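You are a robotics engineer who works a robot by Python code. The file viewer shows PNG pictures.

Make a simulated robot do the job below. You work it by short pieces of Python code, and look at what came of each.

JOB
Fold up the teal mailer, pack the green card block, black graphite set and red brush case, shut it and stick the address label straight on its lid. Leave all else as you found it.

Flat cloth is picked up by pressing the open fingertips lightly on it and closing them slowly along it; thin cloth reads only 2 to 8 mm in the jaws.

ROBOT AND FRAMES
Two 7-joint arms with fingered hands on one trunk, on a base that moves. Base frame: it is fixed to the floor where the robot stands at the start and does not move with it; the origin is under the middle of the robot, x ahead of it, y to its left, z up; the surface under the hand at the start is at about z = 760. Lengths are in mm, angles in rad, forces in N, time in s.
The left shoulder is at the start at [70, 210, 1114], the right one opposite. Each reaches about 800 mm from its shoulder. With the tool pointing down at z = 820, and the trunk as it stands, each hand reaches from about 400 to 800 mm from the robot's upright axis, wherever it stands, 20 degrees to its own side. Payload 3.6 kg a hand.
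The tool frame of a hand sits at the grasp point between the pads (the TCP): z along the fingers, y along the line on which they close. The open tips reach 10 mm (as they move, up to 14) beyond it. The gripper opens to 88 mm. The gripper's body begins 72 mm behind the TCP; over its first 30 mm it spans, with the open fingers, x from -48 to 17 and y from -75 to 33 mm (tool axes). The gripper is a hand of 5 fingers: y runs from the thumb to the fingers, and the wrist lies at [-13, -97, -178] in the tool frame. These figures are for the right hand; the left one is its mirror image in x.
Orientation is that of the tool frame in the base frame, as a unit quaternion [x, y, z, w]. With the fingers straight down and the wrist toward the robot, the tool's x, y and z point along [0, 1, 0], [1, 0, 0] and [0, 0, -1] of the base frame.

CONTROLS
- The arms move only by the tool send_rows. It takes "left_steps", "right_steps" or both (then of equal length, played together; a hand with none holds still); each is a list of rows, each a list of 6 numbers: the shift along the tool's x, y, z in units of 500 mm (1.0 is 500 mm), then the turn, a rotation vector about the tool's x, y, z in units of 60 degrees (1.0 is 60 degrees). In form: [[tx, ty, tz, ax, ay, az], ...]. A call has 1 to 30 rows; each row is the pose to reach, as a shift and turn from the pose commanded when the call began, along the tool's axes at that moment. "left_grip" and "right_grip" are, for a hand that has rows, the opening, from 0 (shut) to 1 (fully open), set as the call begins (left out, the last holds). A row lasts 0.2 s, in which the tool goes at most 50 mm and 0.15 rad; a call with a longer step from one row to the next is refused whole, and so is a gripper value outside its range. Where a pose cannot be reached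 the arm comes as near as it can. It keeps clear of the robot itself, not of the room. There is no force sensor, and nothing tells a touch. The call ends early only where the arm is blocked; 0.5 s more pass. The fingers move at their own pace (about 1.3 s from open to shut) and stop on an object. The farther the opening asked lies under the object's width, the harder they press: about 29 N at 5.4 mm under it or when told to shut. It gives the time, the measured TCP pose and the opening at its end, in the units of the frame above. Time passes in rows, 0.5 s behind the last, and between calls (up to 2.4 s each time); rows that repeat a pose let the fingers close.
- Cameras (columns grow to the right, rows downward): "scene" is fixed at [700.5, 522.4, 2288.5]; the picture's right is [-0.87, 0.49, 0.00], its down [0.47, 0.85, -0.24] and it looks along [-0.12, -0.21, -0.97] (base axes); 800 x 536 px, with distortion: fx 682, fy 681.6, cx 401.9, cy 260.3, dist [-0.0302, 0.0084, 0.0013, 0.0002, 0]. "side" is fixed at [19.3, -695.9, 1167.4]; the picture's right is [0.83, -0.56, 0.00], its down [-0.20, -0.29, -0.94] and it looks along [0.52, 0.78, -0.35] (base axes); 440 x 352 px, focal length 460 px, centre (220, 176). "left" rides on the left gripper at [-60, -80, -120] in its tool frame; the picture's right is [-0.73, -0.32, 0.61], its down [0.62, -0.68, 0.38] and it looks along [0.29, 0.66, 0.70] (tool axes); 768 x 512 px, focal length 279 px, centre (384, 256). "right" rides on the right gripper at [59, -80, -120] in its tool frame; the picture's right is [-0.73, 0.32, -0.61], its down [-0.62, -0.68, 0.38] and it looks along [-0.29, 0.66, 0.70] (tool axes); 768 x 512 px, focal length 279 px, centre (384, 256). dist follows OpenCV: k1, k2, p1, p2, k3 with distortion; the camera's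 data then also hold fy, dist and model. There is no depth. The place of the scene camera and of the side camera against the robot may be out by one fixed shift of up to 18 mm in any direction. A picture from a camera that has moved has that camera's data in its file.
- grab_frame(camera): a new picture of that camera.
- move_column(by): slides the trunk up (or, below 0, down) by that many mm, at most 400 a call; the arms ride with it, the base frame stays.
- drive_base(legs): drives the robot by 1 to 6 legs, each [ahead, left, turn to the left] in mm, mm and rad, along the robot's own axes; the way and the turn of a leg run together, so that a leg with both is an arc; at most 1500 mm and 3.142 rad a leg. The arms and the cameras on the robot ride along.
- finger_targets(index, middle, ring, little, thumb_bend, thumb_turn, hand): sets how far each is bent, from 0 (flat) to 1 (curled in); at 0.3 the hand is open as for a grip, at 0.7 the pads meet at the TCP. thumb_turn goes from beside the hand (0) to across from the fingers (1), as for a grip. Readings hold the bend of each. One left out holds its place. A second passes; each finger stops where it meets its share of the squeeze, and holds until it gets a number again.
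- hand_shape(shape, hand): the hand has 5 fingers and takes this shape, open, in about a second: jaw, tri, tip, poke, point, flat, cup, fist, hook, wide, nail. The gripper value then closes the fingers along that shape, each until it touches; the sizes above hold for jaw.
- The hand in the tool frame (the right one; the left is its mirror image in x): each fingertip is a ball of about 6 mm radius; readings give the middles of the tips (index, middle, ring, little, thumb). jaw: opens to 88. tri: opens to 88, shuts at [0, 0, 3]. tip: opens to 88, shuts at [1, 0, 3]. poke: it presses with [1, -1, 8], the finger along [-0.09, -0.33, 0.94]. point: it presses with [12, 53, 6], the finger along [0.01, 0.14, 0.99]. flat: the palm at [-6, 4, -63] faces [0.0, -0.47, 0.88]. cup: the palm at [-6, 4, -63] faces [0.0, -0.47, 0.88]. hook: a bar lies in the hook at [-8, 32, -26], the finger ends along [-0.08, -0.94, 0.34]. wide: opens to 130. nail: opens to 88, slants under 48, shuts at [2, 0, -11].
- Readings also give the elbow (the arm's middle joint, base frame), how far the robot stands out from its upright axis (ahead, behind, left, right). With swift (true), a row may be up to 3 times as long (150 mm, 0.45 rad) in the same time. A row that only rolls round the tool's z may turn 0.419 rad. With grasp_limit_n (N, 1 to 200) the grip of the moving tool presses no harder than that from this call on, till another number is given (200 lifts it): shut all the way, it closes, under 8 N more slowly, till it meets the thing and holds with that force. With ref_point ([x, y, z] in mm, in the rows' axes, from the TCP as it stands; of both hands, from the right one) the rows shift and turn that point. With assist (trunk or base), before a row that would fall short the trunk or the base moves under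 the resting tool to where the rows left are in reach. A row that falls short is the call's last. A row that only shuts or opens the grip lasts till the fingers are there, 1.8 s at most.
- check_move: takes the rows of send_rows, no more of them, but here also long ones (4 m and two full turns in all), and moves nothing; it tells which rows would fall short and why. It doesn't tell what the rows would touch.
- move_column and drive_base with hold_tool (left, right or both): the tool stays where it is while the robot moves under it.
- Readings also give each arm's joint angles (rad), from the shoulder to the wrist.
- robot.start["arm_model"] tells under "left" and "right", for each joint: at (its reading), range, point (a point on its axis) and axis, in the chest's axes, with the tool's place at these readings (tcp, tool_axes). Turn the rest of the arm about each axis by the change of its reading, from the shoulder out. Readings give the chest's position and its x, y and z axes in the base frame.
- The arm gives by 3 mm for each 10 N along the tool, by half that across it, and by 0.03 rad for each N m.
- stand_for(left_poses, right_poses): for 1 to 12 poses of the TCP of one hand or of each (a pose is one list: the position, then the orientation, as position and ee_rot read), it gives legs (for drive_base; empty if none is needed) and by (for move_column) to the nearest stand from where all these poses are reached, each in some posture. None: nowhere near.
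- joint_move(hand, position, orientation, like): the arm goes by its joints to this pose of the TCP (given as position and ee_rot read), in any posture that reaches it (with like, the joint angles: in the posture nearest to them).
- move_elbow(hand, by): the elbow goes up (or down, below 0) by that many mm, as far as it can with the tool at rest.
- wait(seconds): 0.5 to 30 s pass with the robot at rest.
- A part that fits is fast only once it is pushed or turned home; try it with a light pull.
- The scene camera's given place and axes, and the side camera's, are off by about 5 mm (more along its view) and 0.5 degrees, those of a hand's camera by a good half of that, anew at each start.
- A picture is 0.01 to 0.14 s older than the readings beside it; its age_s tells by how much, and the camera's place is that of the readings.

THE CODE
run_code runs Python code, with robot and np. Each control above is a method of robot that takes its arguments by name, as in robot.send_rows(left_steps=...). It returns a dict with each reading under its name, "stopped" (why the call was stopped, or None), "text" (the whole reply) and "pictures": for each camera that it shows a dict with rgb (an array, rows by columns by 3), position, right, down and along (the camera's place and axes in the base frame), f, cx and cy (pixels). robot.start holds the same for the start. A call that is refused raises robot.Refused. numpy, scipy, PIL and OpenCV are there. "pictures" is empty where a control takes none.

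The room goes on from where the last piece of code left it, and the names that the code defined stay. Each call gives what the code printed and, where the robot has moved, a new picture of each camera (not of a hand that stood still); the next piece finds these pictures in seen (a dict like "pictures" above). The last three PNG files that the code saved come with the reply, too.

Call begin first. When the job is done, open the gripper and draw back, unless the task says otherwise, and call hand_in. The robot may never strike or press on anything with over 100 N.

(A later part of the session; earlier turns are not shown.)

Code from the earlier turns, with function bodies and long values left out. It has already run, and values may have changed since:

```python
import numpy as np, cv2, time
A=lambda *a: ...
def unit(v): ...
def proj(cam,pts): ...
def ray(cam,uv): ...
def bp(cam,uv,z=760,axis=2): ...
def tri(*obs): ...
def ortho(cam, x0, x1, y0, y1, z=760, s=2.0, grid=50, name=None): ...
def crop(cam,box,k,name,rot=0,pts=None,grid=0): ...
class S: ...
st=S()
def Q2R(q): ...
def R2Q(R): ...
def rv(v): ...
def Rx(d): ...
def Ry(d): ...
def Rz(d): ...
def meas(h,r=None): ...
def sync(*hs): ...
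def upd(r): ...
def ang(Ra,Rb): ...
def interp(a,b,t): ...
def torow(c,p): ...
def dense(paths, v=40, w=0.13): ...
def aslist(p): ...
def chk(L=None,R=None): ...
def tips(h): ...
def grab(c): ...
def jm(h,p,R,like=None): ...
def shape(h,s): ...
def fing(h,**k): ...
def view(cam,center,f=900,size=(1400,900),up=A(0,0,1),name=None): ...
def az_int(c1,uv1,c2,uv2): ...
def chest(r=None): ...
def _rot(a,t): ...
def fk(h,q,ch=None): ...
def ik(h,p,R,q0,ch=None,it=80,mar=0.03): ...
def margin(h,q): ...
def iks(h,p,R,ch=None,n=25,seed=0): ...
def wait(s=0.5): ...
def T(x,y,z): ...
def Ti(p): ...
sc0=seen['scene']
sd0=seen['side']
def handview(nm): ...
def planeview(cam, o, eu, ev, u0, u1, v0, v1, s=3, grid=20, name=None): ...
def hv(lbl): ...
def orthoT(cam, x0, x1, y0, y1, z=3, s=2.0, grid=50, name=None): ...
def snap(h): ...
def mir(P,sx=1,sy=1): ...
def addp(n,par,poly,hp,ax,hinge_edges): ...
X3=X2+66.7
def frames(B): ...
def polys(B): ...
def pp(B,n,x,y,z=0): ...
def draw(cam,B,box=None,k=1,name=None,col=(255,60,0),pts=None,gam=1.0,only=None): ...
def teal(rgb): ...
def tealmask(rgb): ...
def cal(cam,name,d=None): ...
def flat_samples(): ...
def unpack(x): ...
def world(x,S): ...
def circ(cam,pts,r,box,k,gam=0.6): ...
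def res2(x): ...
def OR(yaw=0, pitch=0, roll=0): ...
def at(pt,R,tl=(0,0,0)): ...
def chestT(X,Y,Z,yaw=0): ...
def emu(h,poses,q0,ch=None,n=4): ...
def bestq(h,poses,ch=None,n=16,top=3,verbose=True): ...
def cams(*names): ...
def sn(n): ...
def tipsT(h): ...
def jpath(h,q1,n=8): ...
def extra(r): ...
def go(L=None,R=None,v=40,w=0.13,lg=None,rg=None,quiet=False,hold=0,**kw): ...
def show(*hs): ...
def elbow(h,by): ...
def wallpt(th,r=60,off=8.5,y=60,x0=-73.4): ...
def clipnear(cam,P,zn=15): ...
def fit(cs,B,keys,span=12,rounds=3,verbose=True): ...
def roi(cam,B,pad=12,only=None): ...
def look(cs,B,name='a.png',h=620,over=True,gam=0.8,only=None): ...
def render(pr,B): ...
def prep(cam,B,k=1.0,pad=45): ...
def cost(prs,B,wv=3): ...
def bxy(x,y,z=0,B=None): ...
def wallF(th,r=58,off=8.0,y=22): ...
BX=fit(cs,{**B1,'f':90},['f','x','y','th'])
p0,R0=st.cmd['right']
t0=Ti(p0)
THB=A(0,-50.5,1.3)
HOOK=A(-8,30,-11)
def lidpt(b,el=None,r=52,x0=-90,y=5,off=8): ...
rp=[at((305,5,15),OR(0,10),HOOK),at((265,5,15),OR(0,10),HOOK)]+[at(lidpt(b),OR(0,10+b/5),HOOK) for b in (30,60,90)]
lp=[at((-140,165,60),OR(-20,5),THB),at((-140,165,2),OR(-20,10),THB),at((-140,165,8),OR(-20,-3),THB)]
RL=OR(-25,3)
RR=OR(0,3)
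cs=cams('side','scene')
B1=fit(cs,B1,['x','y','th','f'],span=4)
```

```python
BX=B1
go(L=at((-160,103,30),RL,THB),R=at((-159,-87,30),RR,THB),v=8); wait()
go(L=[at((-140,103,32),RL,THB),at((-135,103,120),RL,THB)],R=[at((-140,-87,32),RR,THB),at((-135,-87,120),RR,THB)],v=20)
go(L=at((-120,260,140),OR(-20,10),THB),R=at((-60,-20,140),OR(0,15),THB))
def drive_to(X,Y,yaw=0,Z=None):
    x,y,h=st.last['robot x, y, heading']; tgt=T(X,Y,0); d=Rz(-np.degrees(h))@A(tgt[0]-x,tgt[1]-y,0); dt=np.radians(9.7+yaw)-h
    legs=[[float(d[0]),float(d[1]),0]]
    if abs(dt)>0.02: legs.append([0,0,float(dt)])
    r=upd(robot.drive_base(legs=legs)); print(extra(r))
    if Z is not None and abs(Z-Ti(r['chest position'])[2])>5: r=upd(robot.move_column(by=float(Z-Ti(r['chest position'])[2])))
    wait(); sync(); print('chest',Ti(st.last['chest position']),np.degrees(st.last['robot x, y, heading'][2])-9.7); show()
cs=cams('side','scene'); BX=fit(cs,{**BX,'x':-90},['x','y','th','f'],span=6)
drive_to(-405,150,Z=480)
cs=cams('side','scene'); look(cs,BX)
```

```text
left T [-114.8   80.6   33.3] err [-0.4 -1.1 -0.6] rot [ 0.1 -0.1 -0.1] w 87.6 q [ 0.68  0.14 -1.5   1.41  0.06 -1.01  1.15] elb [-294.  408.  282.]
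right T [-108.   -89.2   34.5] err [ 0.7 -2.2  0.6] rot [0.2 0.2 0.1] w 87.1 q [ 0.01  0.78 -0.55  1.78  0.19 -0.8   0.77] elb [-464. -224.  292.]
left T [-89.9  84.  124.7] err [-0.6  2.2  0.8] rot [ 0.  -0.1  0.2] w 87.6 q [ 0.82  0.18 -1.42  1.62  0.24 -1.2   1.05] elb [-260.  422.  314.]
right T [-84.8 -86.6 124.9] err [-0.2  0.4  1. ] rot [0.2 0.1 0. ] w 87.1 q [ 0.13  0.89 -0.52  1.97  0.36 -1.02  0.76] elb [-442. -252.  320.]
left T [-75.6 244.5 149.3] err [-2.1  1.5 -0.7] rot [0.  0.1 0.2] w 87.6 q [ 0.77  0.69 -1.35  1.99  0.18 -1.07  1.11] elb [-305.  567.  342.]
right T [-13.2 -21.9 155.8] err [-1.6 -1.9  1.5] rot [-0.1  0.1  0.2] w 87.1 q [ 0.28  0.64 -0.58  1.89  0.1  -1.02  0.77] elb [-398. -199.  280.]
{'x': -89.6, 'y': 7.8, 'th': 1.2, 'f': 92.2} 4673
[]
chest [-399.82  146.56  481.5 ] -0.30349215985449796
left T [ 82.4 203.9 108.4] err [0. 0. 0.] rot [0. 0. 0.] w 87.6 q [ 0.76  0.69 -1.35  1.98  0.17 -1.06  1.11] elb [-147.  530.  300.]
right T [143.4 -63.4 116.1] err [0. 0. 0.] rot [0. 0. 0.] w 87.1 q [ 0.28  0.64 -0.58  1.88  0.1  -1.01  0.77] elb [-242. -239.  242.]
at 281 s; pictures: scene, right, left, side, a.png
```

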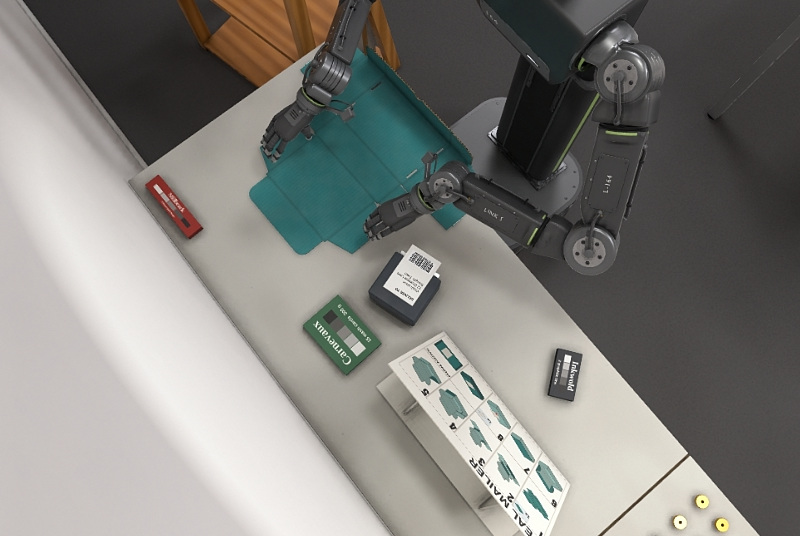

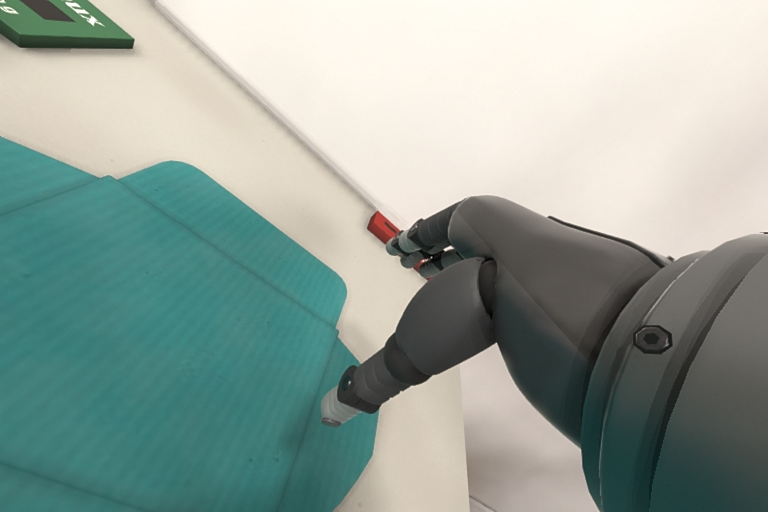

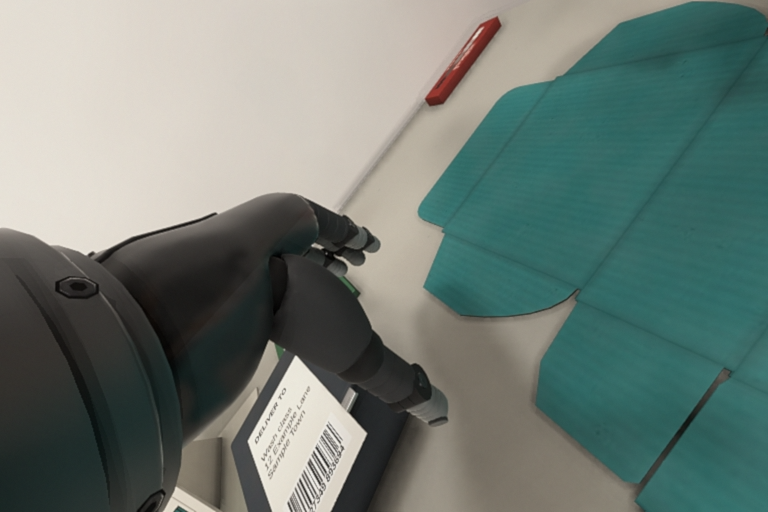

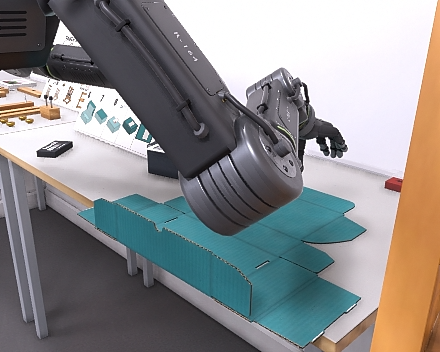

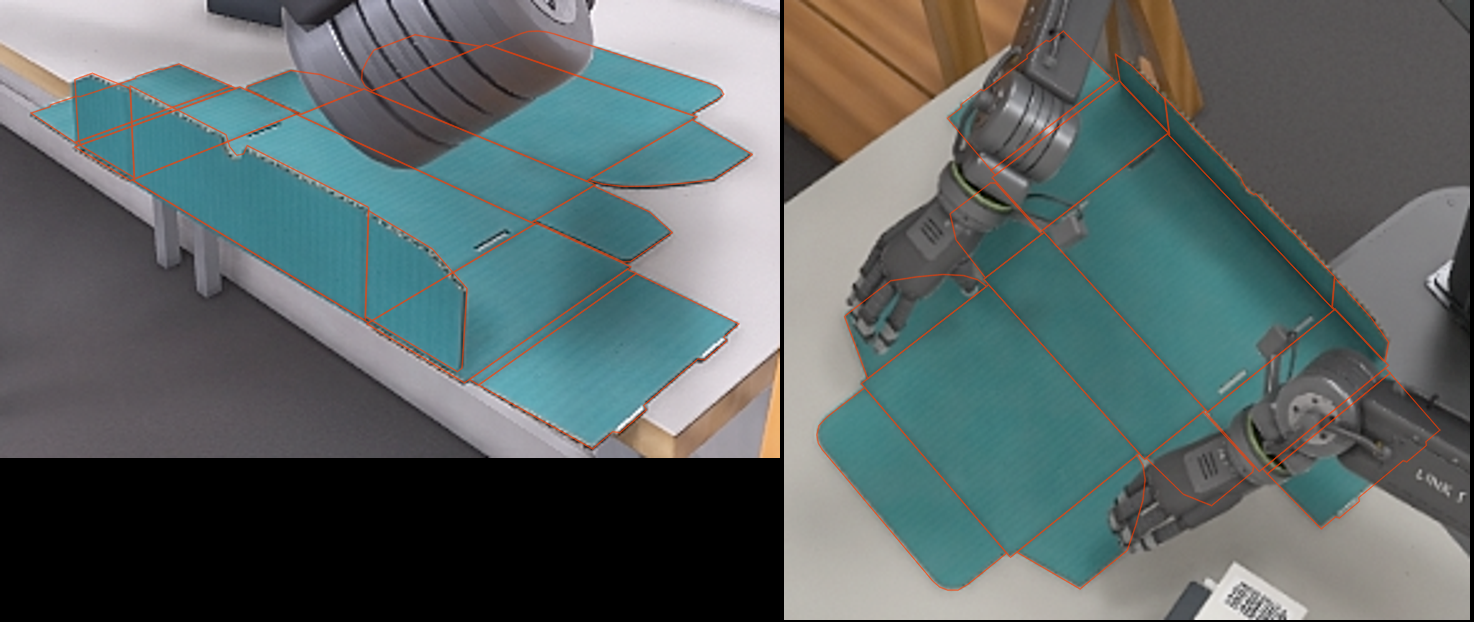

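```python
print('table corner',Ti(bp(cal(sd0,'side'),(335.7,342.5),760)),Ti(bp(cal(sc0,'scene'),(329.5,40),760)),Ti(bp(cal(sc0,'scene'),(520,256),760)))
RL=OR(-20,8)
go(L=at((-140,165,110),RL,THB),R=at((240,5,110),OR(0,10),HOOK))
elbow('right',-30)
shape('right','hook'); wait(); fing('right',thumb_bend=0,thumb_turn=0); wait(1); print(st.last['right_fingertips'])
go(R=[at((305,5,70),OR(0,10),HOOK),at((305,5,22),OR(0,10),HOOK)],v=20); print(tipsT('right'))
go(L=at((-143,165,12),RL,THB),v=15); print(tipsT('left'))
```

```text
table corner [-115.87 -286.69    0.  ] [-119.78 -284.22    0.  ] [-114.88  432.02    0.  ]
left T [-93.3 148.3 116.8] err [-0.2  0.4 -1.5] rot [-0.2 -0.2 -0. ] w 87.6 q [-0.03  0.4  -1.02  2.36 -0.34 -1.41  0.72] elb [-321.  453.  186.]
right T [213.7  15.4  93.7] err [ 1.3  2.4 -0.3] rot [ 0.3 -0.1  0. ] w 87.1 q [ 0.54  0.34 -0.69  1.48  0.09 -1.04  0.7 ] elb [-162. -148.  235.]
[]
right T [213.6  15.9  93.5] err [ 1.3  2.9 -0.5] rot [0.4 0.  0.1] w 87.1 q [ 0.43  0.17 -0.43  1.48 -0.01 -1.05  0.46] elb [-185. -107.  214.]
[[7.0, 27.4, -14.1], [-8.8, 30.8, -8.5], [-23.8, 26.6, -12.9], [-38.7, 17.7, -25.1], [89.5, -38.5, -74.7]]
right T [275.4  14.    6.3] err [-2.   1.   0.3] rot [ 0.2 -0.   0.1] w 108.0 q [ 0.68  0.07 -0.55  0.75 -0.01 -0.59  0.56] elb [-119.  -73.  257.]
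[[299.91  20.97  24.98]
 [304.26   5.2   20.  ]
 [299.38  -9.82  23.55]
 [288.51 -24.78  33.96]
 [224.34 103.19  73.46]]
left T [-97.9 148.   20.6] err [-1.7  0.   0.3] rot [-0.2 -0.2 -0. ] w 87.6 q [-0.21  0.36 -0.92  2.08 -0.46 -1.04  0.75] elb [-373.  443.  187.]
[[ -53.25  126.21   26.45]
 [ -47.64  139.92   25.18]
 [ -41.98  153.51   28.27]
 [ -44.38  166.35   42.13]
 [-143.27  165.72   13.14]]
at 293 s; pictures: scene, right, left, side
```

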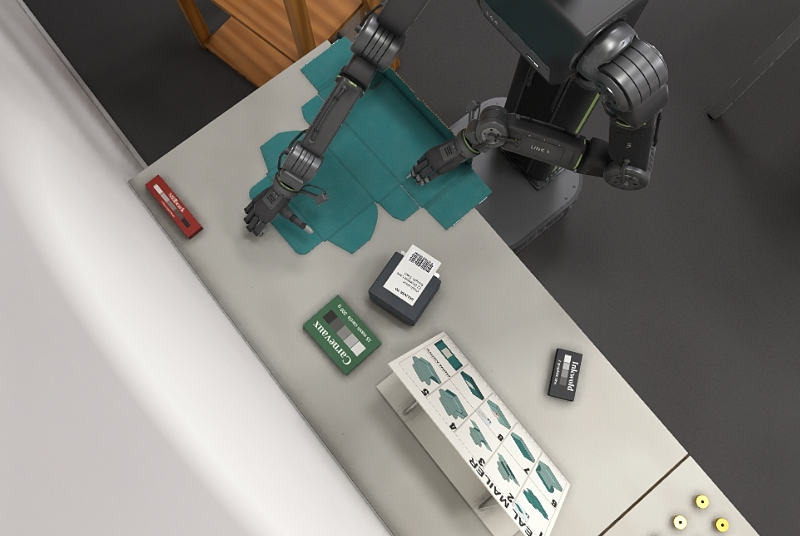

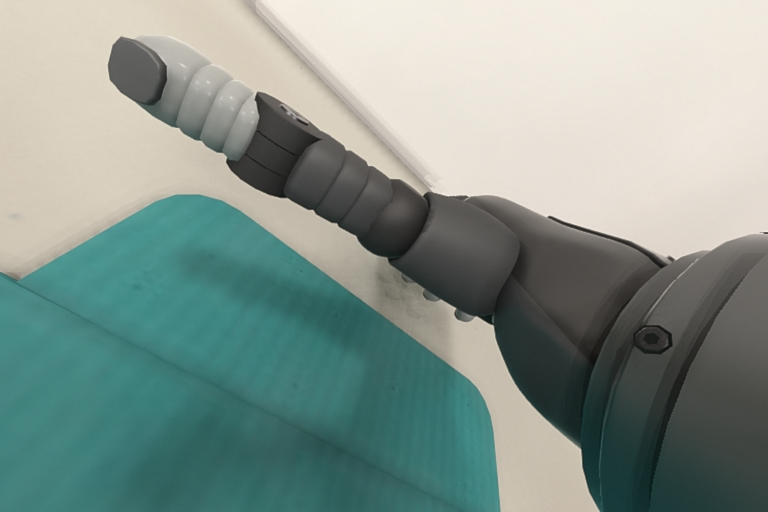

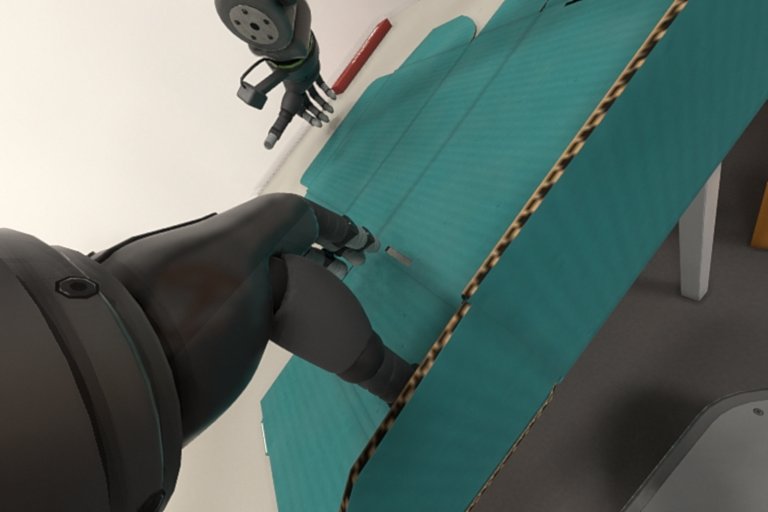

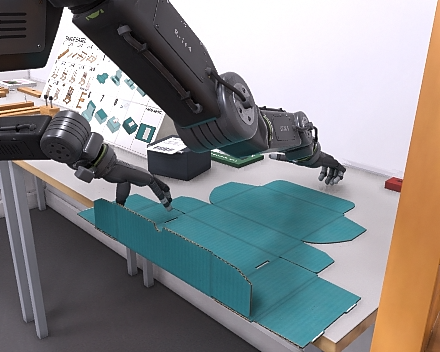

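```python
RL=OR(-20,14)
go(L=at((-143,165,12),RL,THB),v=5,quiet=True)
go(L=at((-143,165,3.5),RL,THB),v=2); wait(); print(tipsT('left'))
cs=cams('side','scene'); B1=fit(cs,{**BX,'ry':-7,'z':5,'b':-4,'l':-2},['ry','z','b','l','x'],span=8); look(cs,B1); print(Ti(pp(B1,'t',X3,0)))
```

```text
left T [-97.9 148.2  19.5] err [-0.7 -0.1  2.5] rot [ 0.   0.1 -0.2] w 87.6 q [-0.26  0.38 -0.91  2.05 -0.6  -0.91  0.83] elb [-386.  451.  190.]
[[ -54.03  126.83   29.95]
 [ -48.3   140.49   28.72]
 [ -42.93  154.19   31.84]
 [ -46.55  167.49   44.98]
 [-142.46  165.67    7.31]]
{'ry': -5.1, 'z': 4.5, 'b': -4.2, 'l': 1.2, 'x': -88.9} 11670
[279.32  15.28  20.1 ]
at 295 s; pictures: scene, left, side, a.png
```

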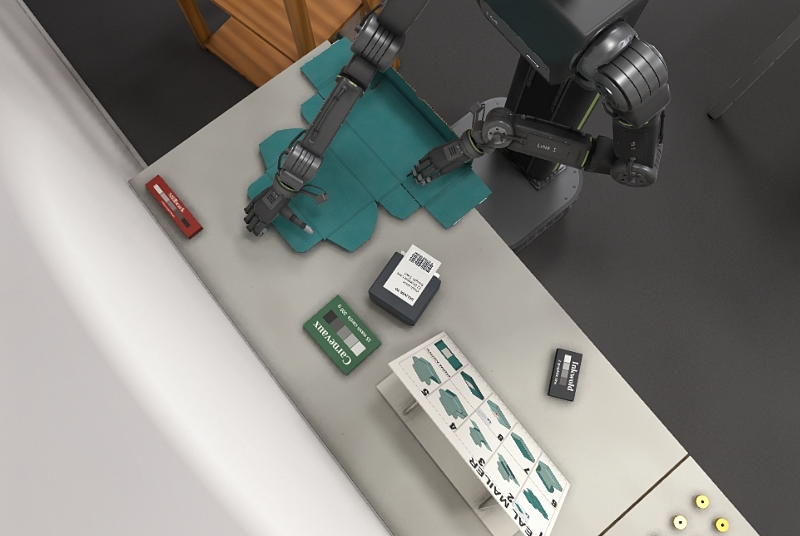

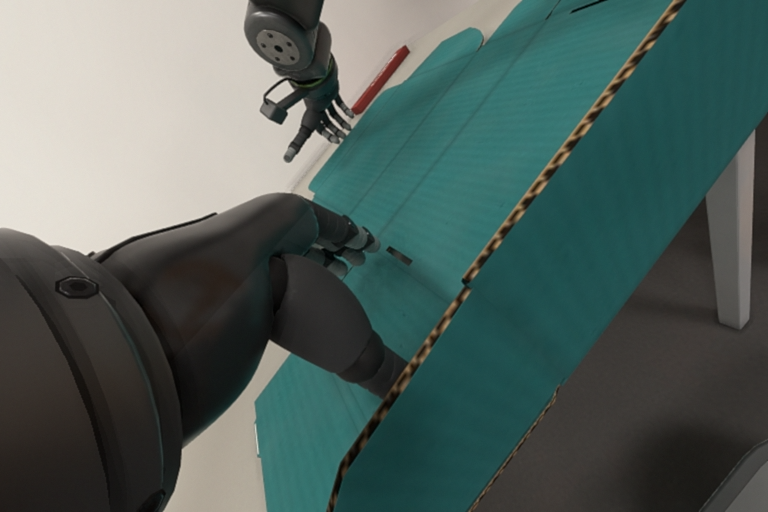

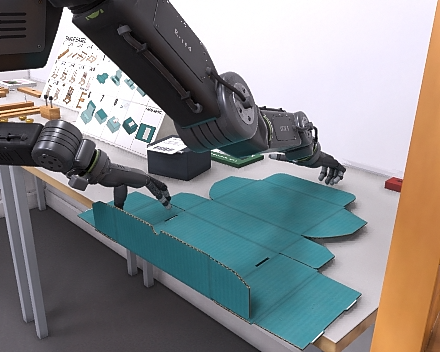

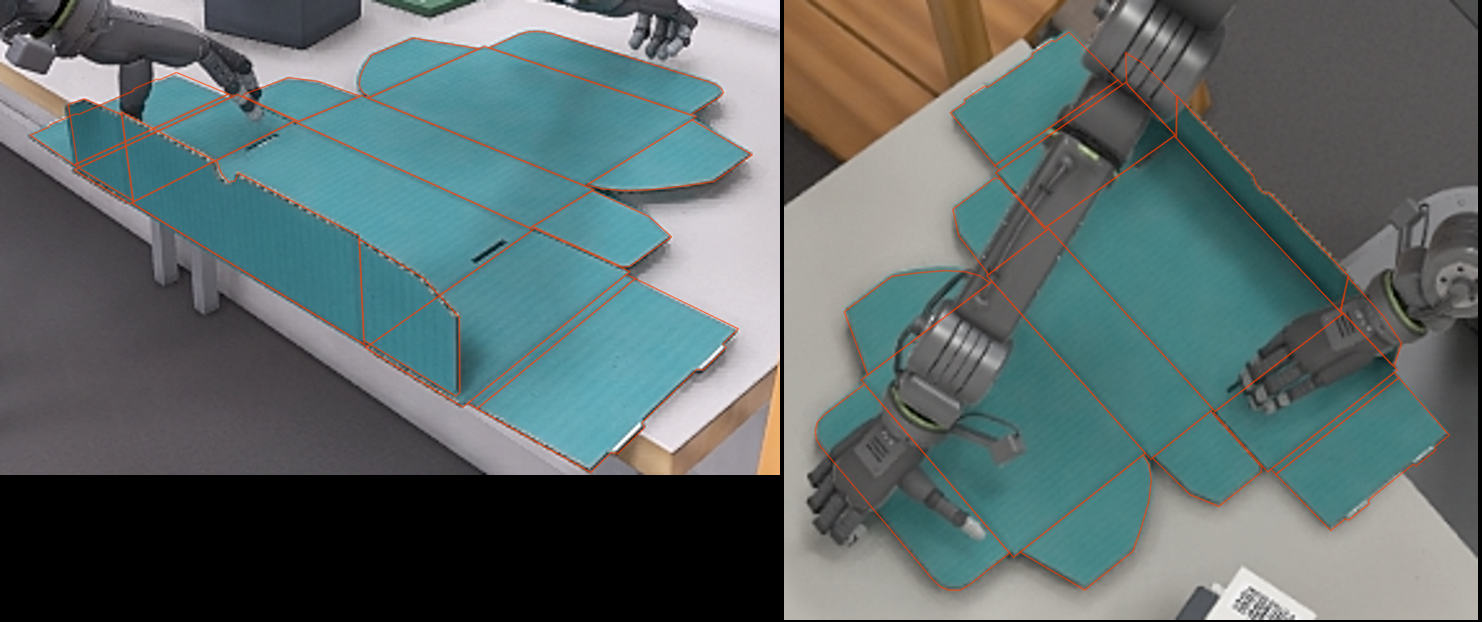

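```python
go(L=at((-143,165,1.0),RL,THB),R=at((303,5,19),OR(0,10),HOOK),v=2); wait(); print(tipsT('left')[4],tipsT('right'))
cs=cams('side','scene','right'); B1=fit(cs,{**B1,'ry':-9,'z':6.5},['ry','z','b','l','x'],span=6); look(cs,B1); print(Ti(pp(B1,'t',X3,0)))
```

```text
left T [-98.4 148.   16.7] err [-1.1 -0.4  2.2] rot [ 0.1  0.3 -0.2] w 87.6 q [-0.26  0.38 -0.91  2.04 -0.6  -0.9   0.84] elb [-387.  449.  190.]
right T [272.7  13.    3.6] err [-2.7  0.   0.6] rot [ 0.2 -0.   0.1] w 108.1 q [ 0.68  0.07 -0.55  0.74 -0.01 -0.58  0.56] elb [-120.  -70.  256.]
[-142.47  165.41    4.51] [[297.33  20.09  22.38]
 [301.67   4.32  17.4 ]
 [296.79 -10.7   20.95]
 [285.93 -25.65  31.36]
 [221.   102.31  71.65]]
{'ry': -9.5, 'z': 5.7, 'b': -4.1, 'l': 1.2, 'x': -88.9} 17023
[276.93  15.23  50.58]
at 297 s; pictures: scene, right, side, a.png
```

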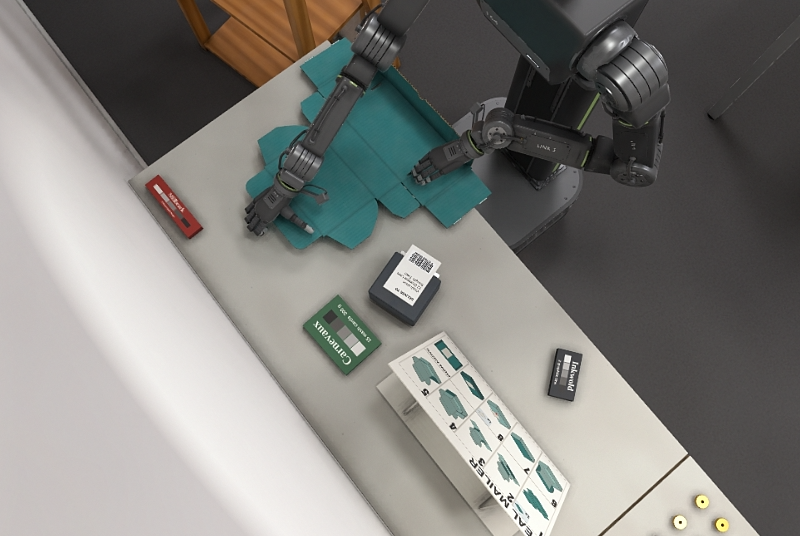

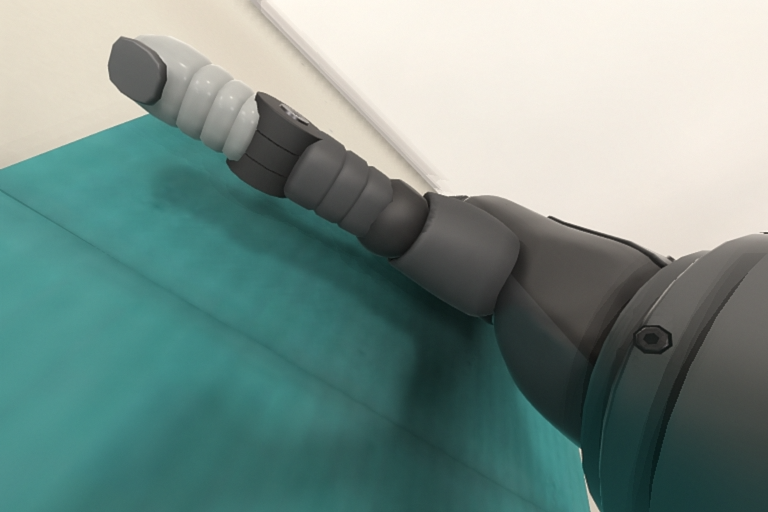

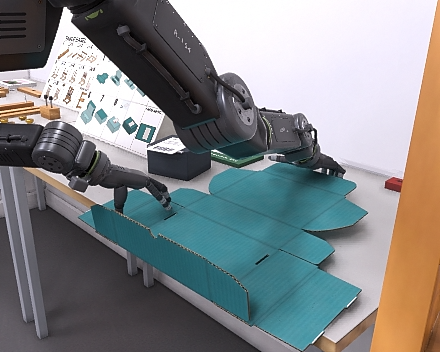

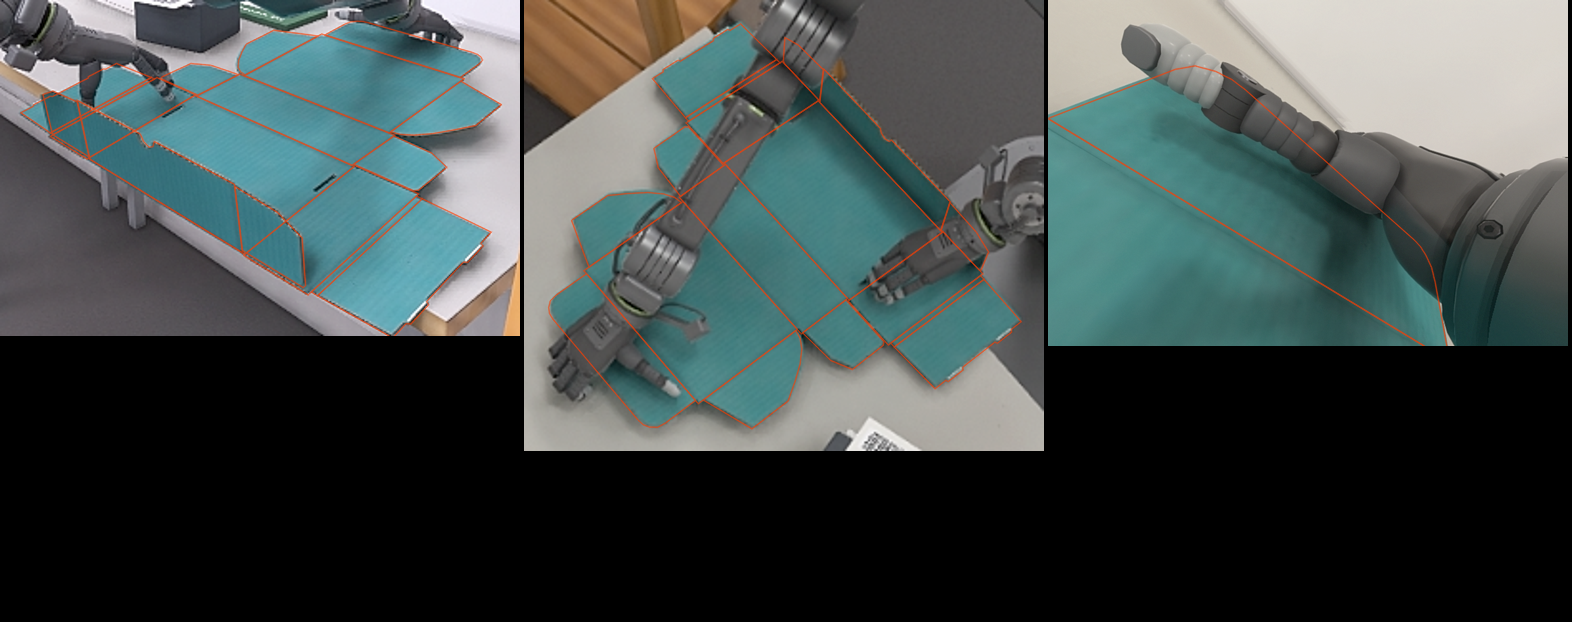

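```python
go(R=at((265,10,20),OR(0,10),HOOK),v=6)
MID=A(9,50,3)
go(L=at((-143,165,13),RL,THB),v=3,quiet=True)
RL2=OR(-20,-6)
go(L=at((-42,135,14),RL2,MID),v=8,quiet=True)
go(L=at((-42,135,3),RL2,MID),v=4); print(tipsT('left'))
go(R=[at(lidpt(b,y=10,r=51),OR(0,10+b/5),HOOK) for b in range(20,56,5)],v=12); wait(); print(tipsT('right')[1])
cs=cams('side','scene','left'); B1=fit(cs,{**BX,'b':55,'l':-28,'t':-7},['b','l','t','x','y','th'],span=10); B1=fit(cs,B1,['b','l','t','x'],span=6); look(cs,B1); print(Ti(pp(B1,'t',X3,0)))
```

```text
right T [237.4  18.8   4.6] err [-0.   0.8  0.6] rot [0.1 0.2 0.2] w 108.1 q [ 0.52  0.13 -0.54  1.03 -0.06 -0.71  0.59] elb [-158.  -88.  227.]
left T [-91.1 143.1  15.6] err [ 0.4 -0.3  4.4] rot [-0.2 -1.   0.2] w 84.6 q [-0.08  0.27 -0.9   2.02 -0.21 -1.29  0.62] elb [-336.  416.  175.]
[[ -46.36  121.5     9.98]
 [ -41.25  135.4     8.91]
 [ -34.84  148.7    11.62]
 [ -34.17  160.33   26.68]
 [-138.24  160.35   18.87]]
right T [191.4  16.9 118.5] err [-0.2 -1.1  0.6] rot [0.1 0.3 0.1] w 108.1 q [ 0.33  0.28 -0.53  1.68 -0.15 -0.96  0.66] elb [-215. -135.  208.]
[217.21   8.26 137.55]
{'b': 51.4, 'l': -25.1, 't': -1.0, 'x': -100.1, 'y': 12.7, 'th': -1.5} 26992
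{'b': 46.0, 'l': -20.5, 't': 6.6, 'x': -106.4} 21200
[214.84   4.5  155.79]
at 307 s; pictures: scene, right, left, side, a.png
```

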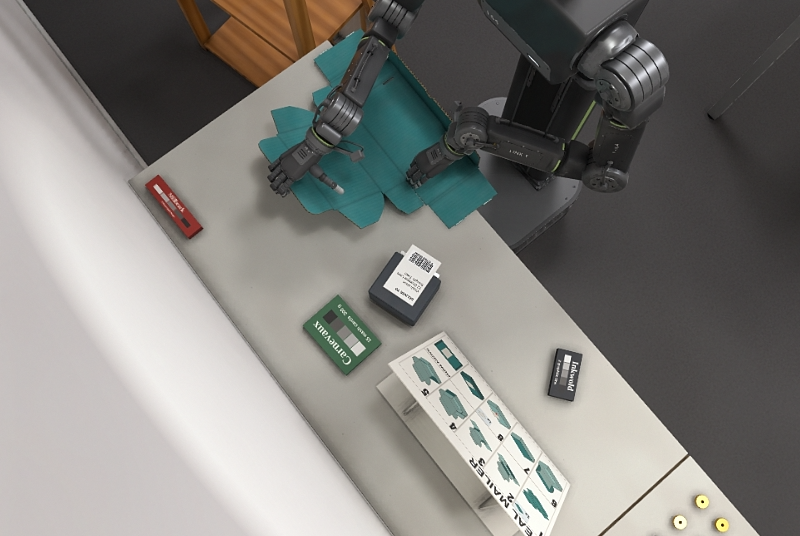

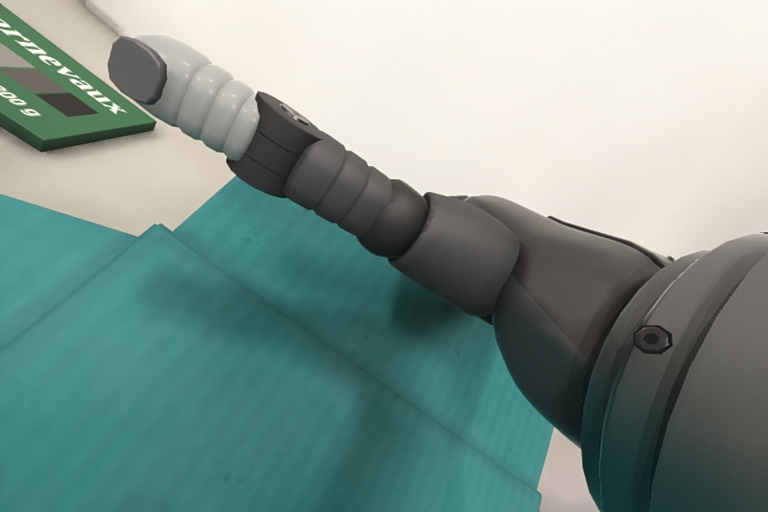

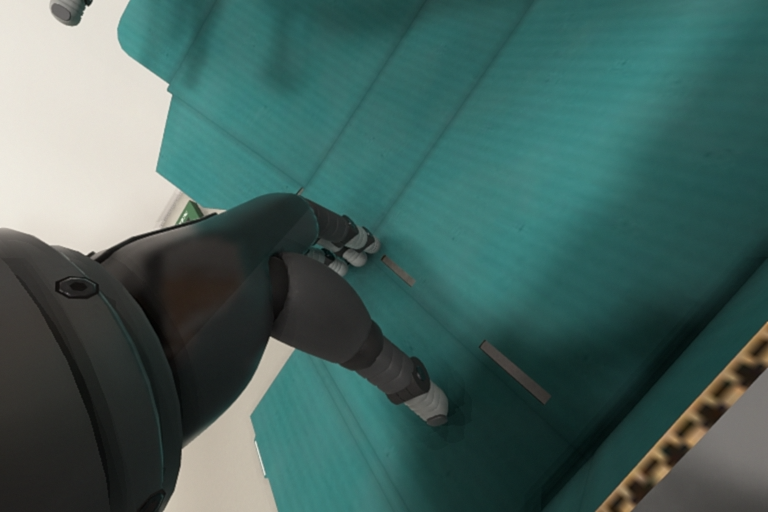

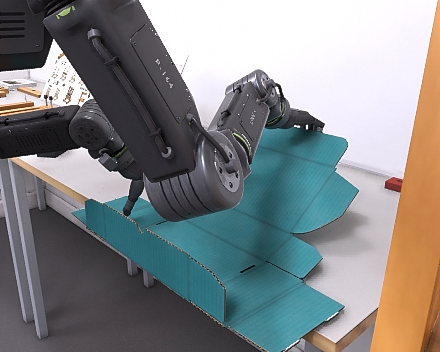

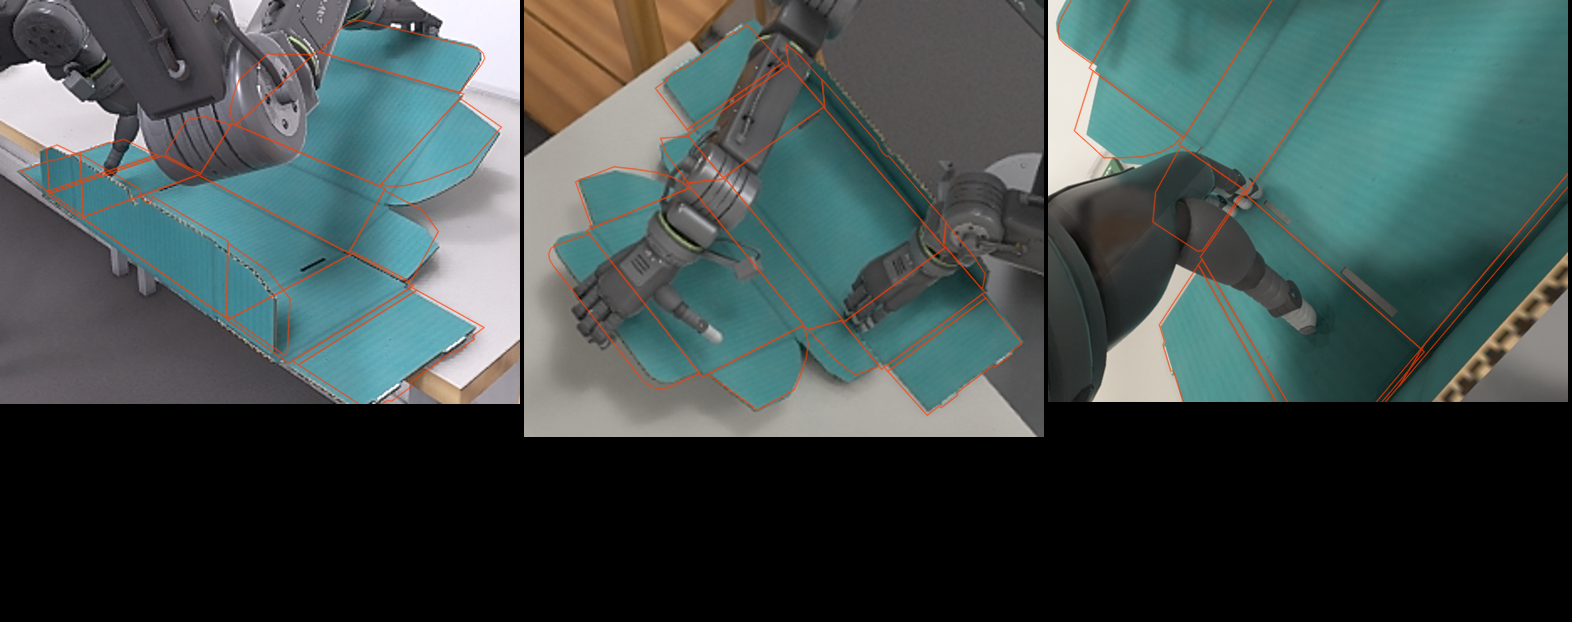

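```python
def fit2(cs,B,keys,span=6,iters=250,seed=0,verbose=True):
    from scipy.optimize import minimize
    prs=[prep(c,B,{'scene':1.3,'side':1.3}.get(c.get('name'),0.4)) for c in cs]
    sc_=np.array([{'x':.8,'y':.8,'z':.4,'th':.3,'rx':.3,'ry':.3}.get(k_,1) for k_ in keys])*span
    x0=np.array([B[k_] for k_ in keys],float); n=len(keys)
    f=lambda u: cost(prs,{**B,**dict(zip(keys,x0+u*sc_))})
    # small CMA-like search
    rs=np.random.RandomState(seed); m=np.zeros(n); C=np.eye(n); lam=8+2*n; mu=lam//3; w=np.log(mu+.5)-np.log(np.arange(1,mu+1)); w/=w.sum()
    best=(f(m),m.copy())
    for g in range(max(6,iters//lam)):
        U=rs.multivariate_normal(m,C,lam); F=np.array([f(u) for u in U]); o=np.argsort(F)[:mu]
        if F[o[0]]<best[0]: best=(F[o[0]],U[o[0]].copy())
        D=U[o]-m; C=0.55*C+0.45*(D.T*w)@D; m=w@U[o]
    fm=f(m)
    if fm<best[0]: best=(fm,m)
    B={**B,**dict(zip(keys,x0+best[1]*sc_))}
    if verbose: print({k_:round(float(B[k_]),1) for k_ in keys},round(best[0]))
    return B
t0=time.time()
B1=fit2(cs,{**BX,'x':-108,'y':10,'th':-2,'b':32,'l':-3,'t':0},['x','y','th','b','l','t','ry','z'],span=5,iters=600); print(time.time()-t0)
look(cs,B1); print(Ti(pp(B1,'t',X3,0)))
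```

```text
{'x': -112.5, 'y': 13.5, 'th': -1.9, 'b': 24.8, 'l': 8.9, 't': 7.6, 'ry': 0.1, 'z': 2.0} 9997
7.5419921875
[207.44   2.89 160.25]
at 307 s; pictures: a.png
```

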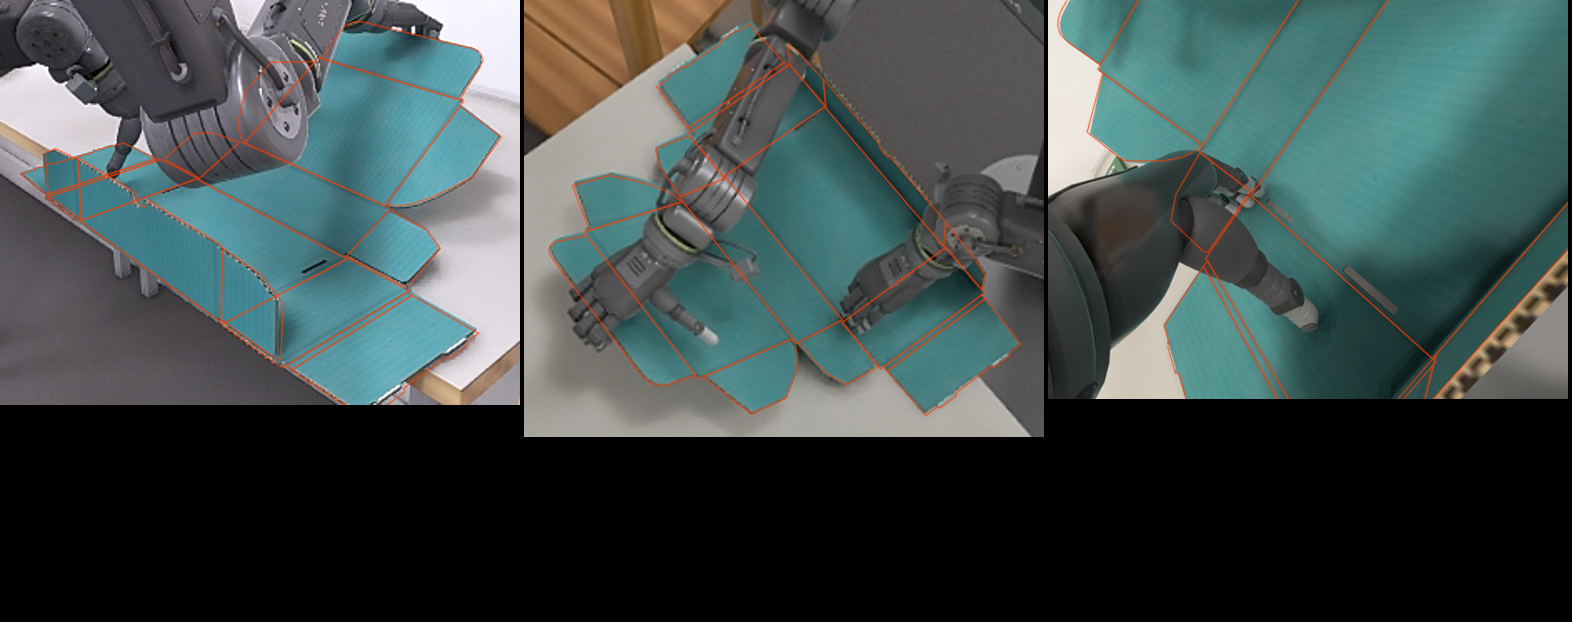

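```python
print(tipsT('right'))
BX.update(x=B1['x'],y=B1['y'],th=B1['th'])
def arcpt(a,r,y=0): return bxy(77.5+r*np.cos(np.radians(a)),y,2+r*np.sin(np.radians(a)))
go(R=[at(arcpt(a,285-(28-a)*0.0),OR(0,10+a*0.39),HOOK) for a in (25,20,15,10,5)],v=12); wait()
fing('right',little=0.42); wait(); print(st.last['right_fingertips']); print(tipsT('right'))
cs=cams('side','scene','right'); B1=fit2(cs,{**BX,'b':3,'l':1,'t':1},['x','y','th','b','l','t'],span=3,iters=300); look(cs,B1); print(Ti(pp(B1,'t',X3,0)))
```

```text
[[212.02  24.04 141.63]
 [217.21   8.26 137.55]
 [211.74  -6.75 140.12]
 [199.11 -23.09 147.46]
 [127.93 106.33 175.8 ]]
right T [223.3   9.7   9.9] err [1.7 0.2 0. ] rot [0.4 0.1 0.2] w 108.1 q [ 0.46  0.19 -0.56  1.16 -0.07 -0.72  0.64] elb [-179. -107.  216.]
[[7.0, 27.4, -14.1], [-8.8, 30.8, -8.5], [-23.8, 26.6, -12.9], [-36.3, 29.7, -12.9], [89.5, -39.1, -75.6]]
[[245.39  18.15  27.91]
 [249.93   2.38  23.09]
 [244.96 -12.65  26.47]
 [248.03 -25.14  27.07]
 [167.29 100.24  74.51]]
{'x': -121.2, 'y': 18.7, 'th': -6.0, 'b': 2.9, 'l': 5.6, 't': -0.2} 9265
[243.01 -19.54  38.12]
at 312 s; pictures: scene, right, side, a.png
```

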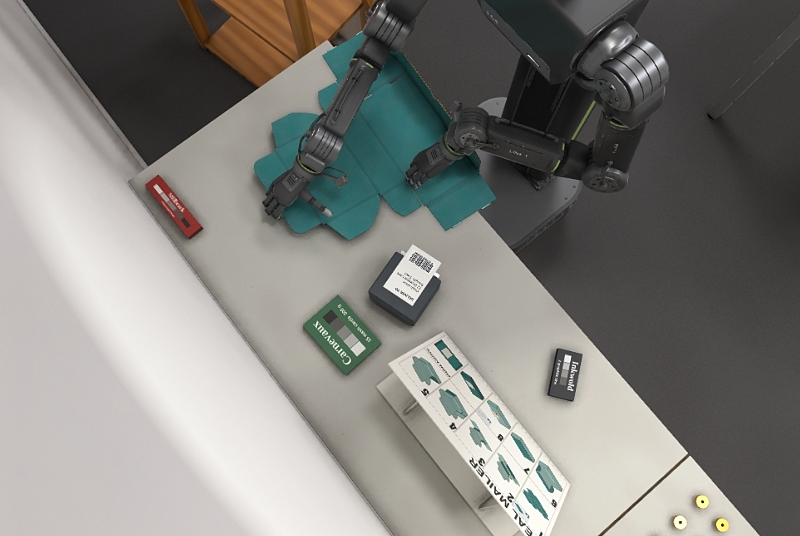

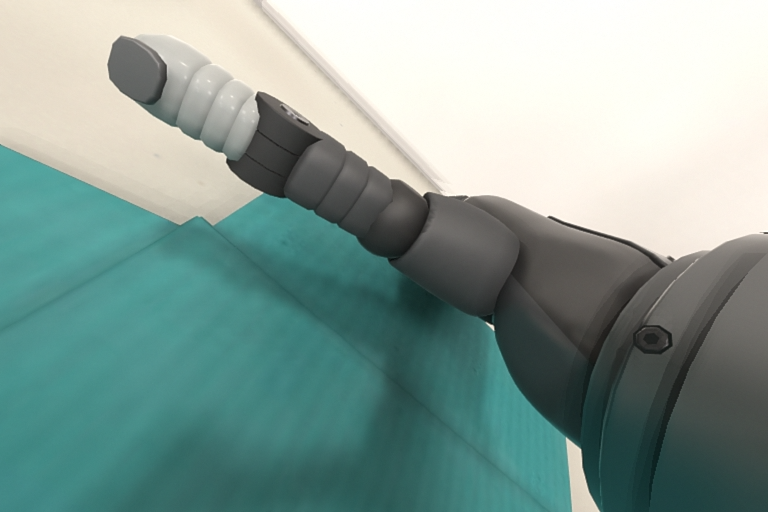

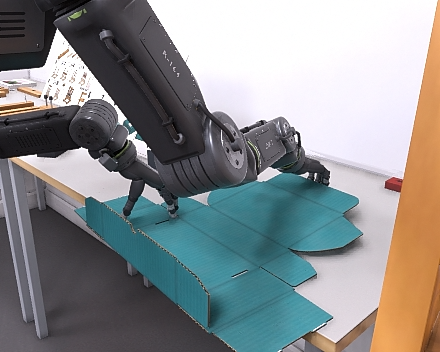

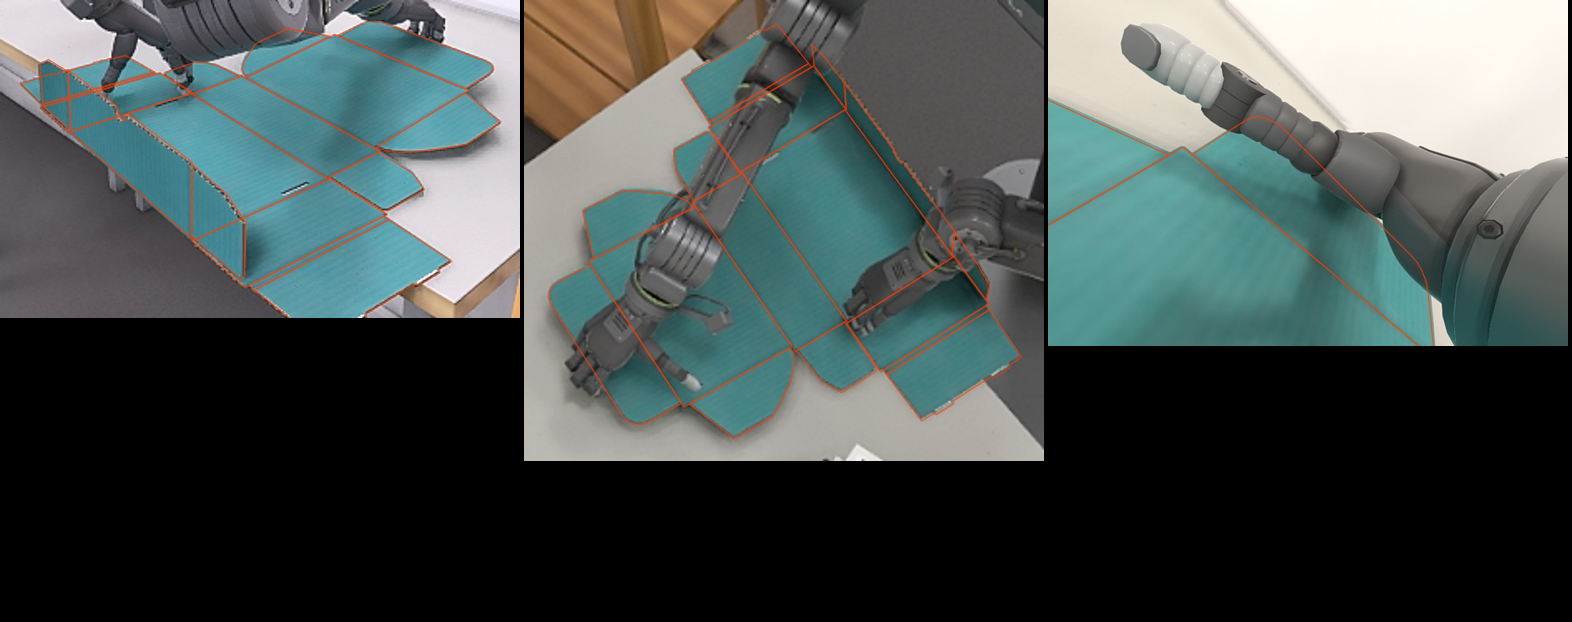

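```python
BX.update({k:B1[k] for k in ('x','y','th','b','l','t')})
go(R=at((238,0,23),OR(-6,10),HOOK),v=5)
RL2=OR(-35,-6)
go(L=[at((-42,135,25),OR(-20,-6),MID),at(bxy(45,28,25),RL2,MID)],v=15)
go(L=at(bxy(45,28,2),RL2,MID),v=4); print(tipsT('left'))
cs=cams('side','scene','right'); B1=fit2(cs,BX,['x','y','th','b','l','t'],span=2,iters=300); look(cs,B1); print(Ti(pp(B1,'t',X3,20)),tipsT('right'))
```

```text
right T [212.6  10.2   6.3] err [ 1.2 -0.6 -0.7] rot [0.2 0.1 0.1] w 108.6 q [ 0.43  0.14 -0.53  1.18 -0.18 -0.82  0.74] elb [-185.  -96.  212.]
left T [-120.9   63.4   35.9] err [-1.6  0.6  2.7] rot [0.  0.2 0.2] w 86.1 q [-0.    0.13 -1.04  1.96 -0.17 -1.36  0.46] elb [-318.  373.  170.]
left T [-121.1   60.4   15.8] err [-1.9 -2.5  5.6] rot [-0.8 -0.9  0. ] w 85.1 q [-0.    0.15 -1.06  1.9  -0.19 -1.27  0.5 ] elb [-317.  376.  172.]
[[ -83.54   27.78   10.35]
 [ -75.56   39.28    9.74]
 [ -65.3    51.02   11.88]
 [ -61.62   62.14   26.9 ]
 [-162.04   89.38   18.91]]
{'x': -131.6, 'y': 20.4, 'th': -6.5, 'b': 2.8, 'l': 4.6, 't': -1.3} 9244
[235.26  -1.23  32.85] [[236.5   16.43  24.7 ]
 [238.81   0.21  19.8 ]
 [232.37 -14.2   23.38]
 [241.54 -29.05  23.21]
 [169.11 106.34  73.91]]
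at 317 s; pictures: scene, right, left, side, a.png
```

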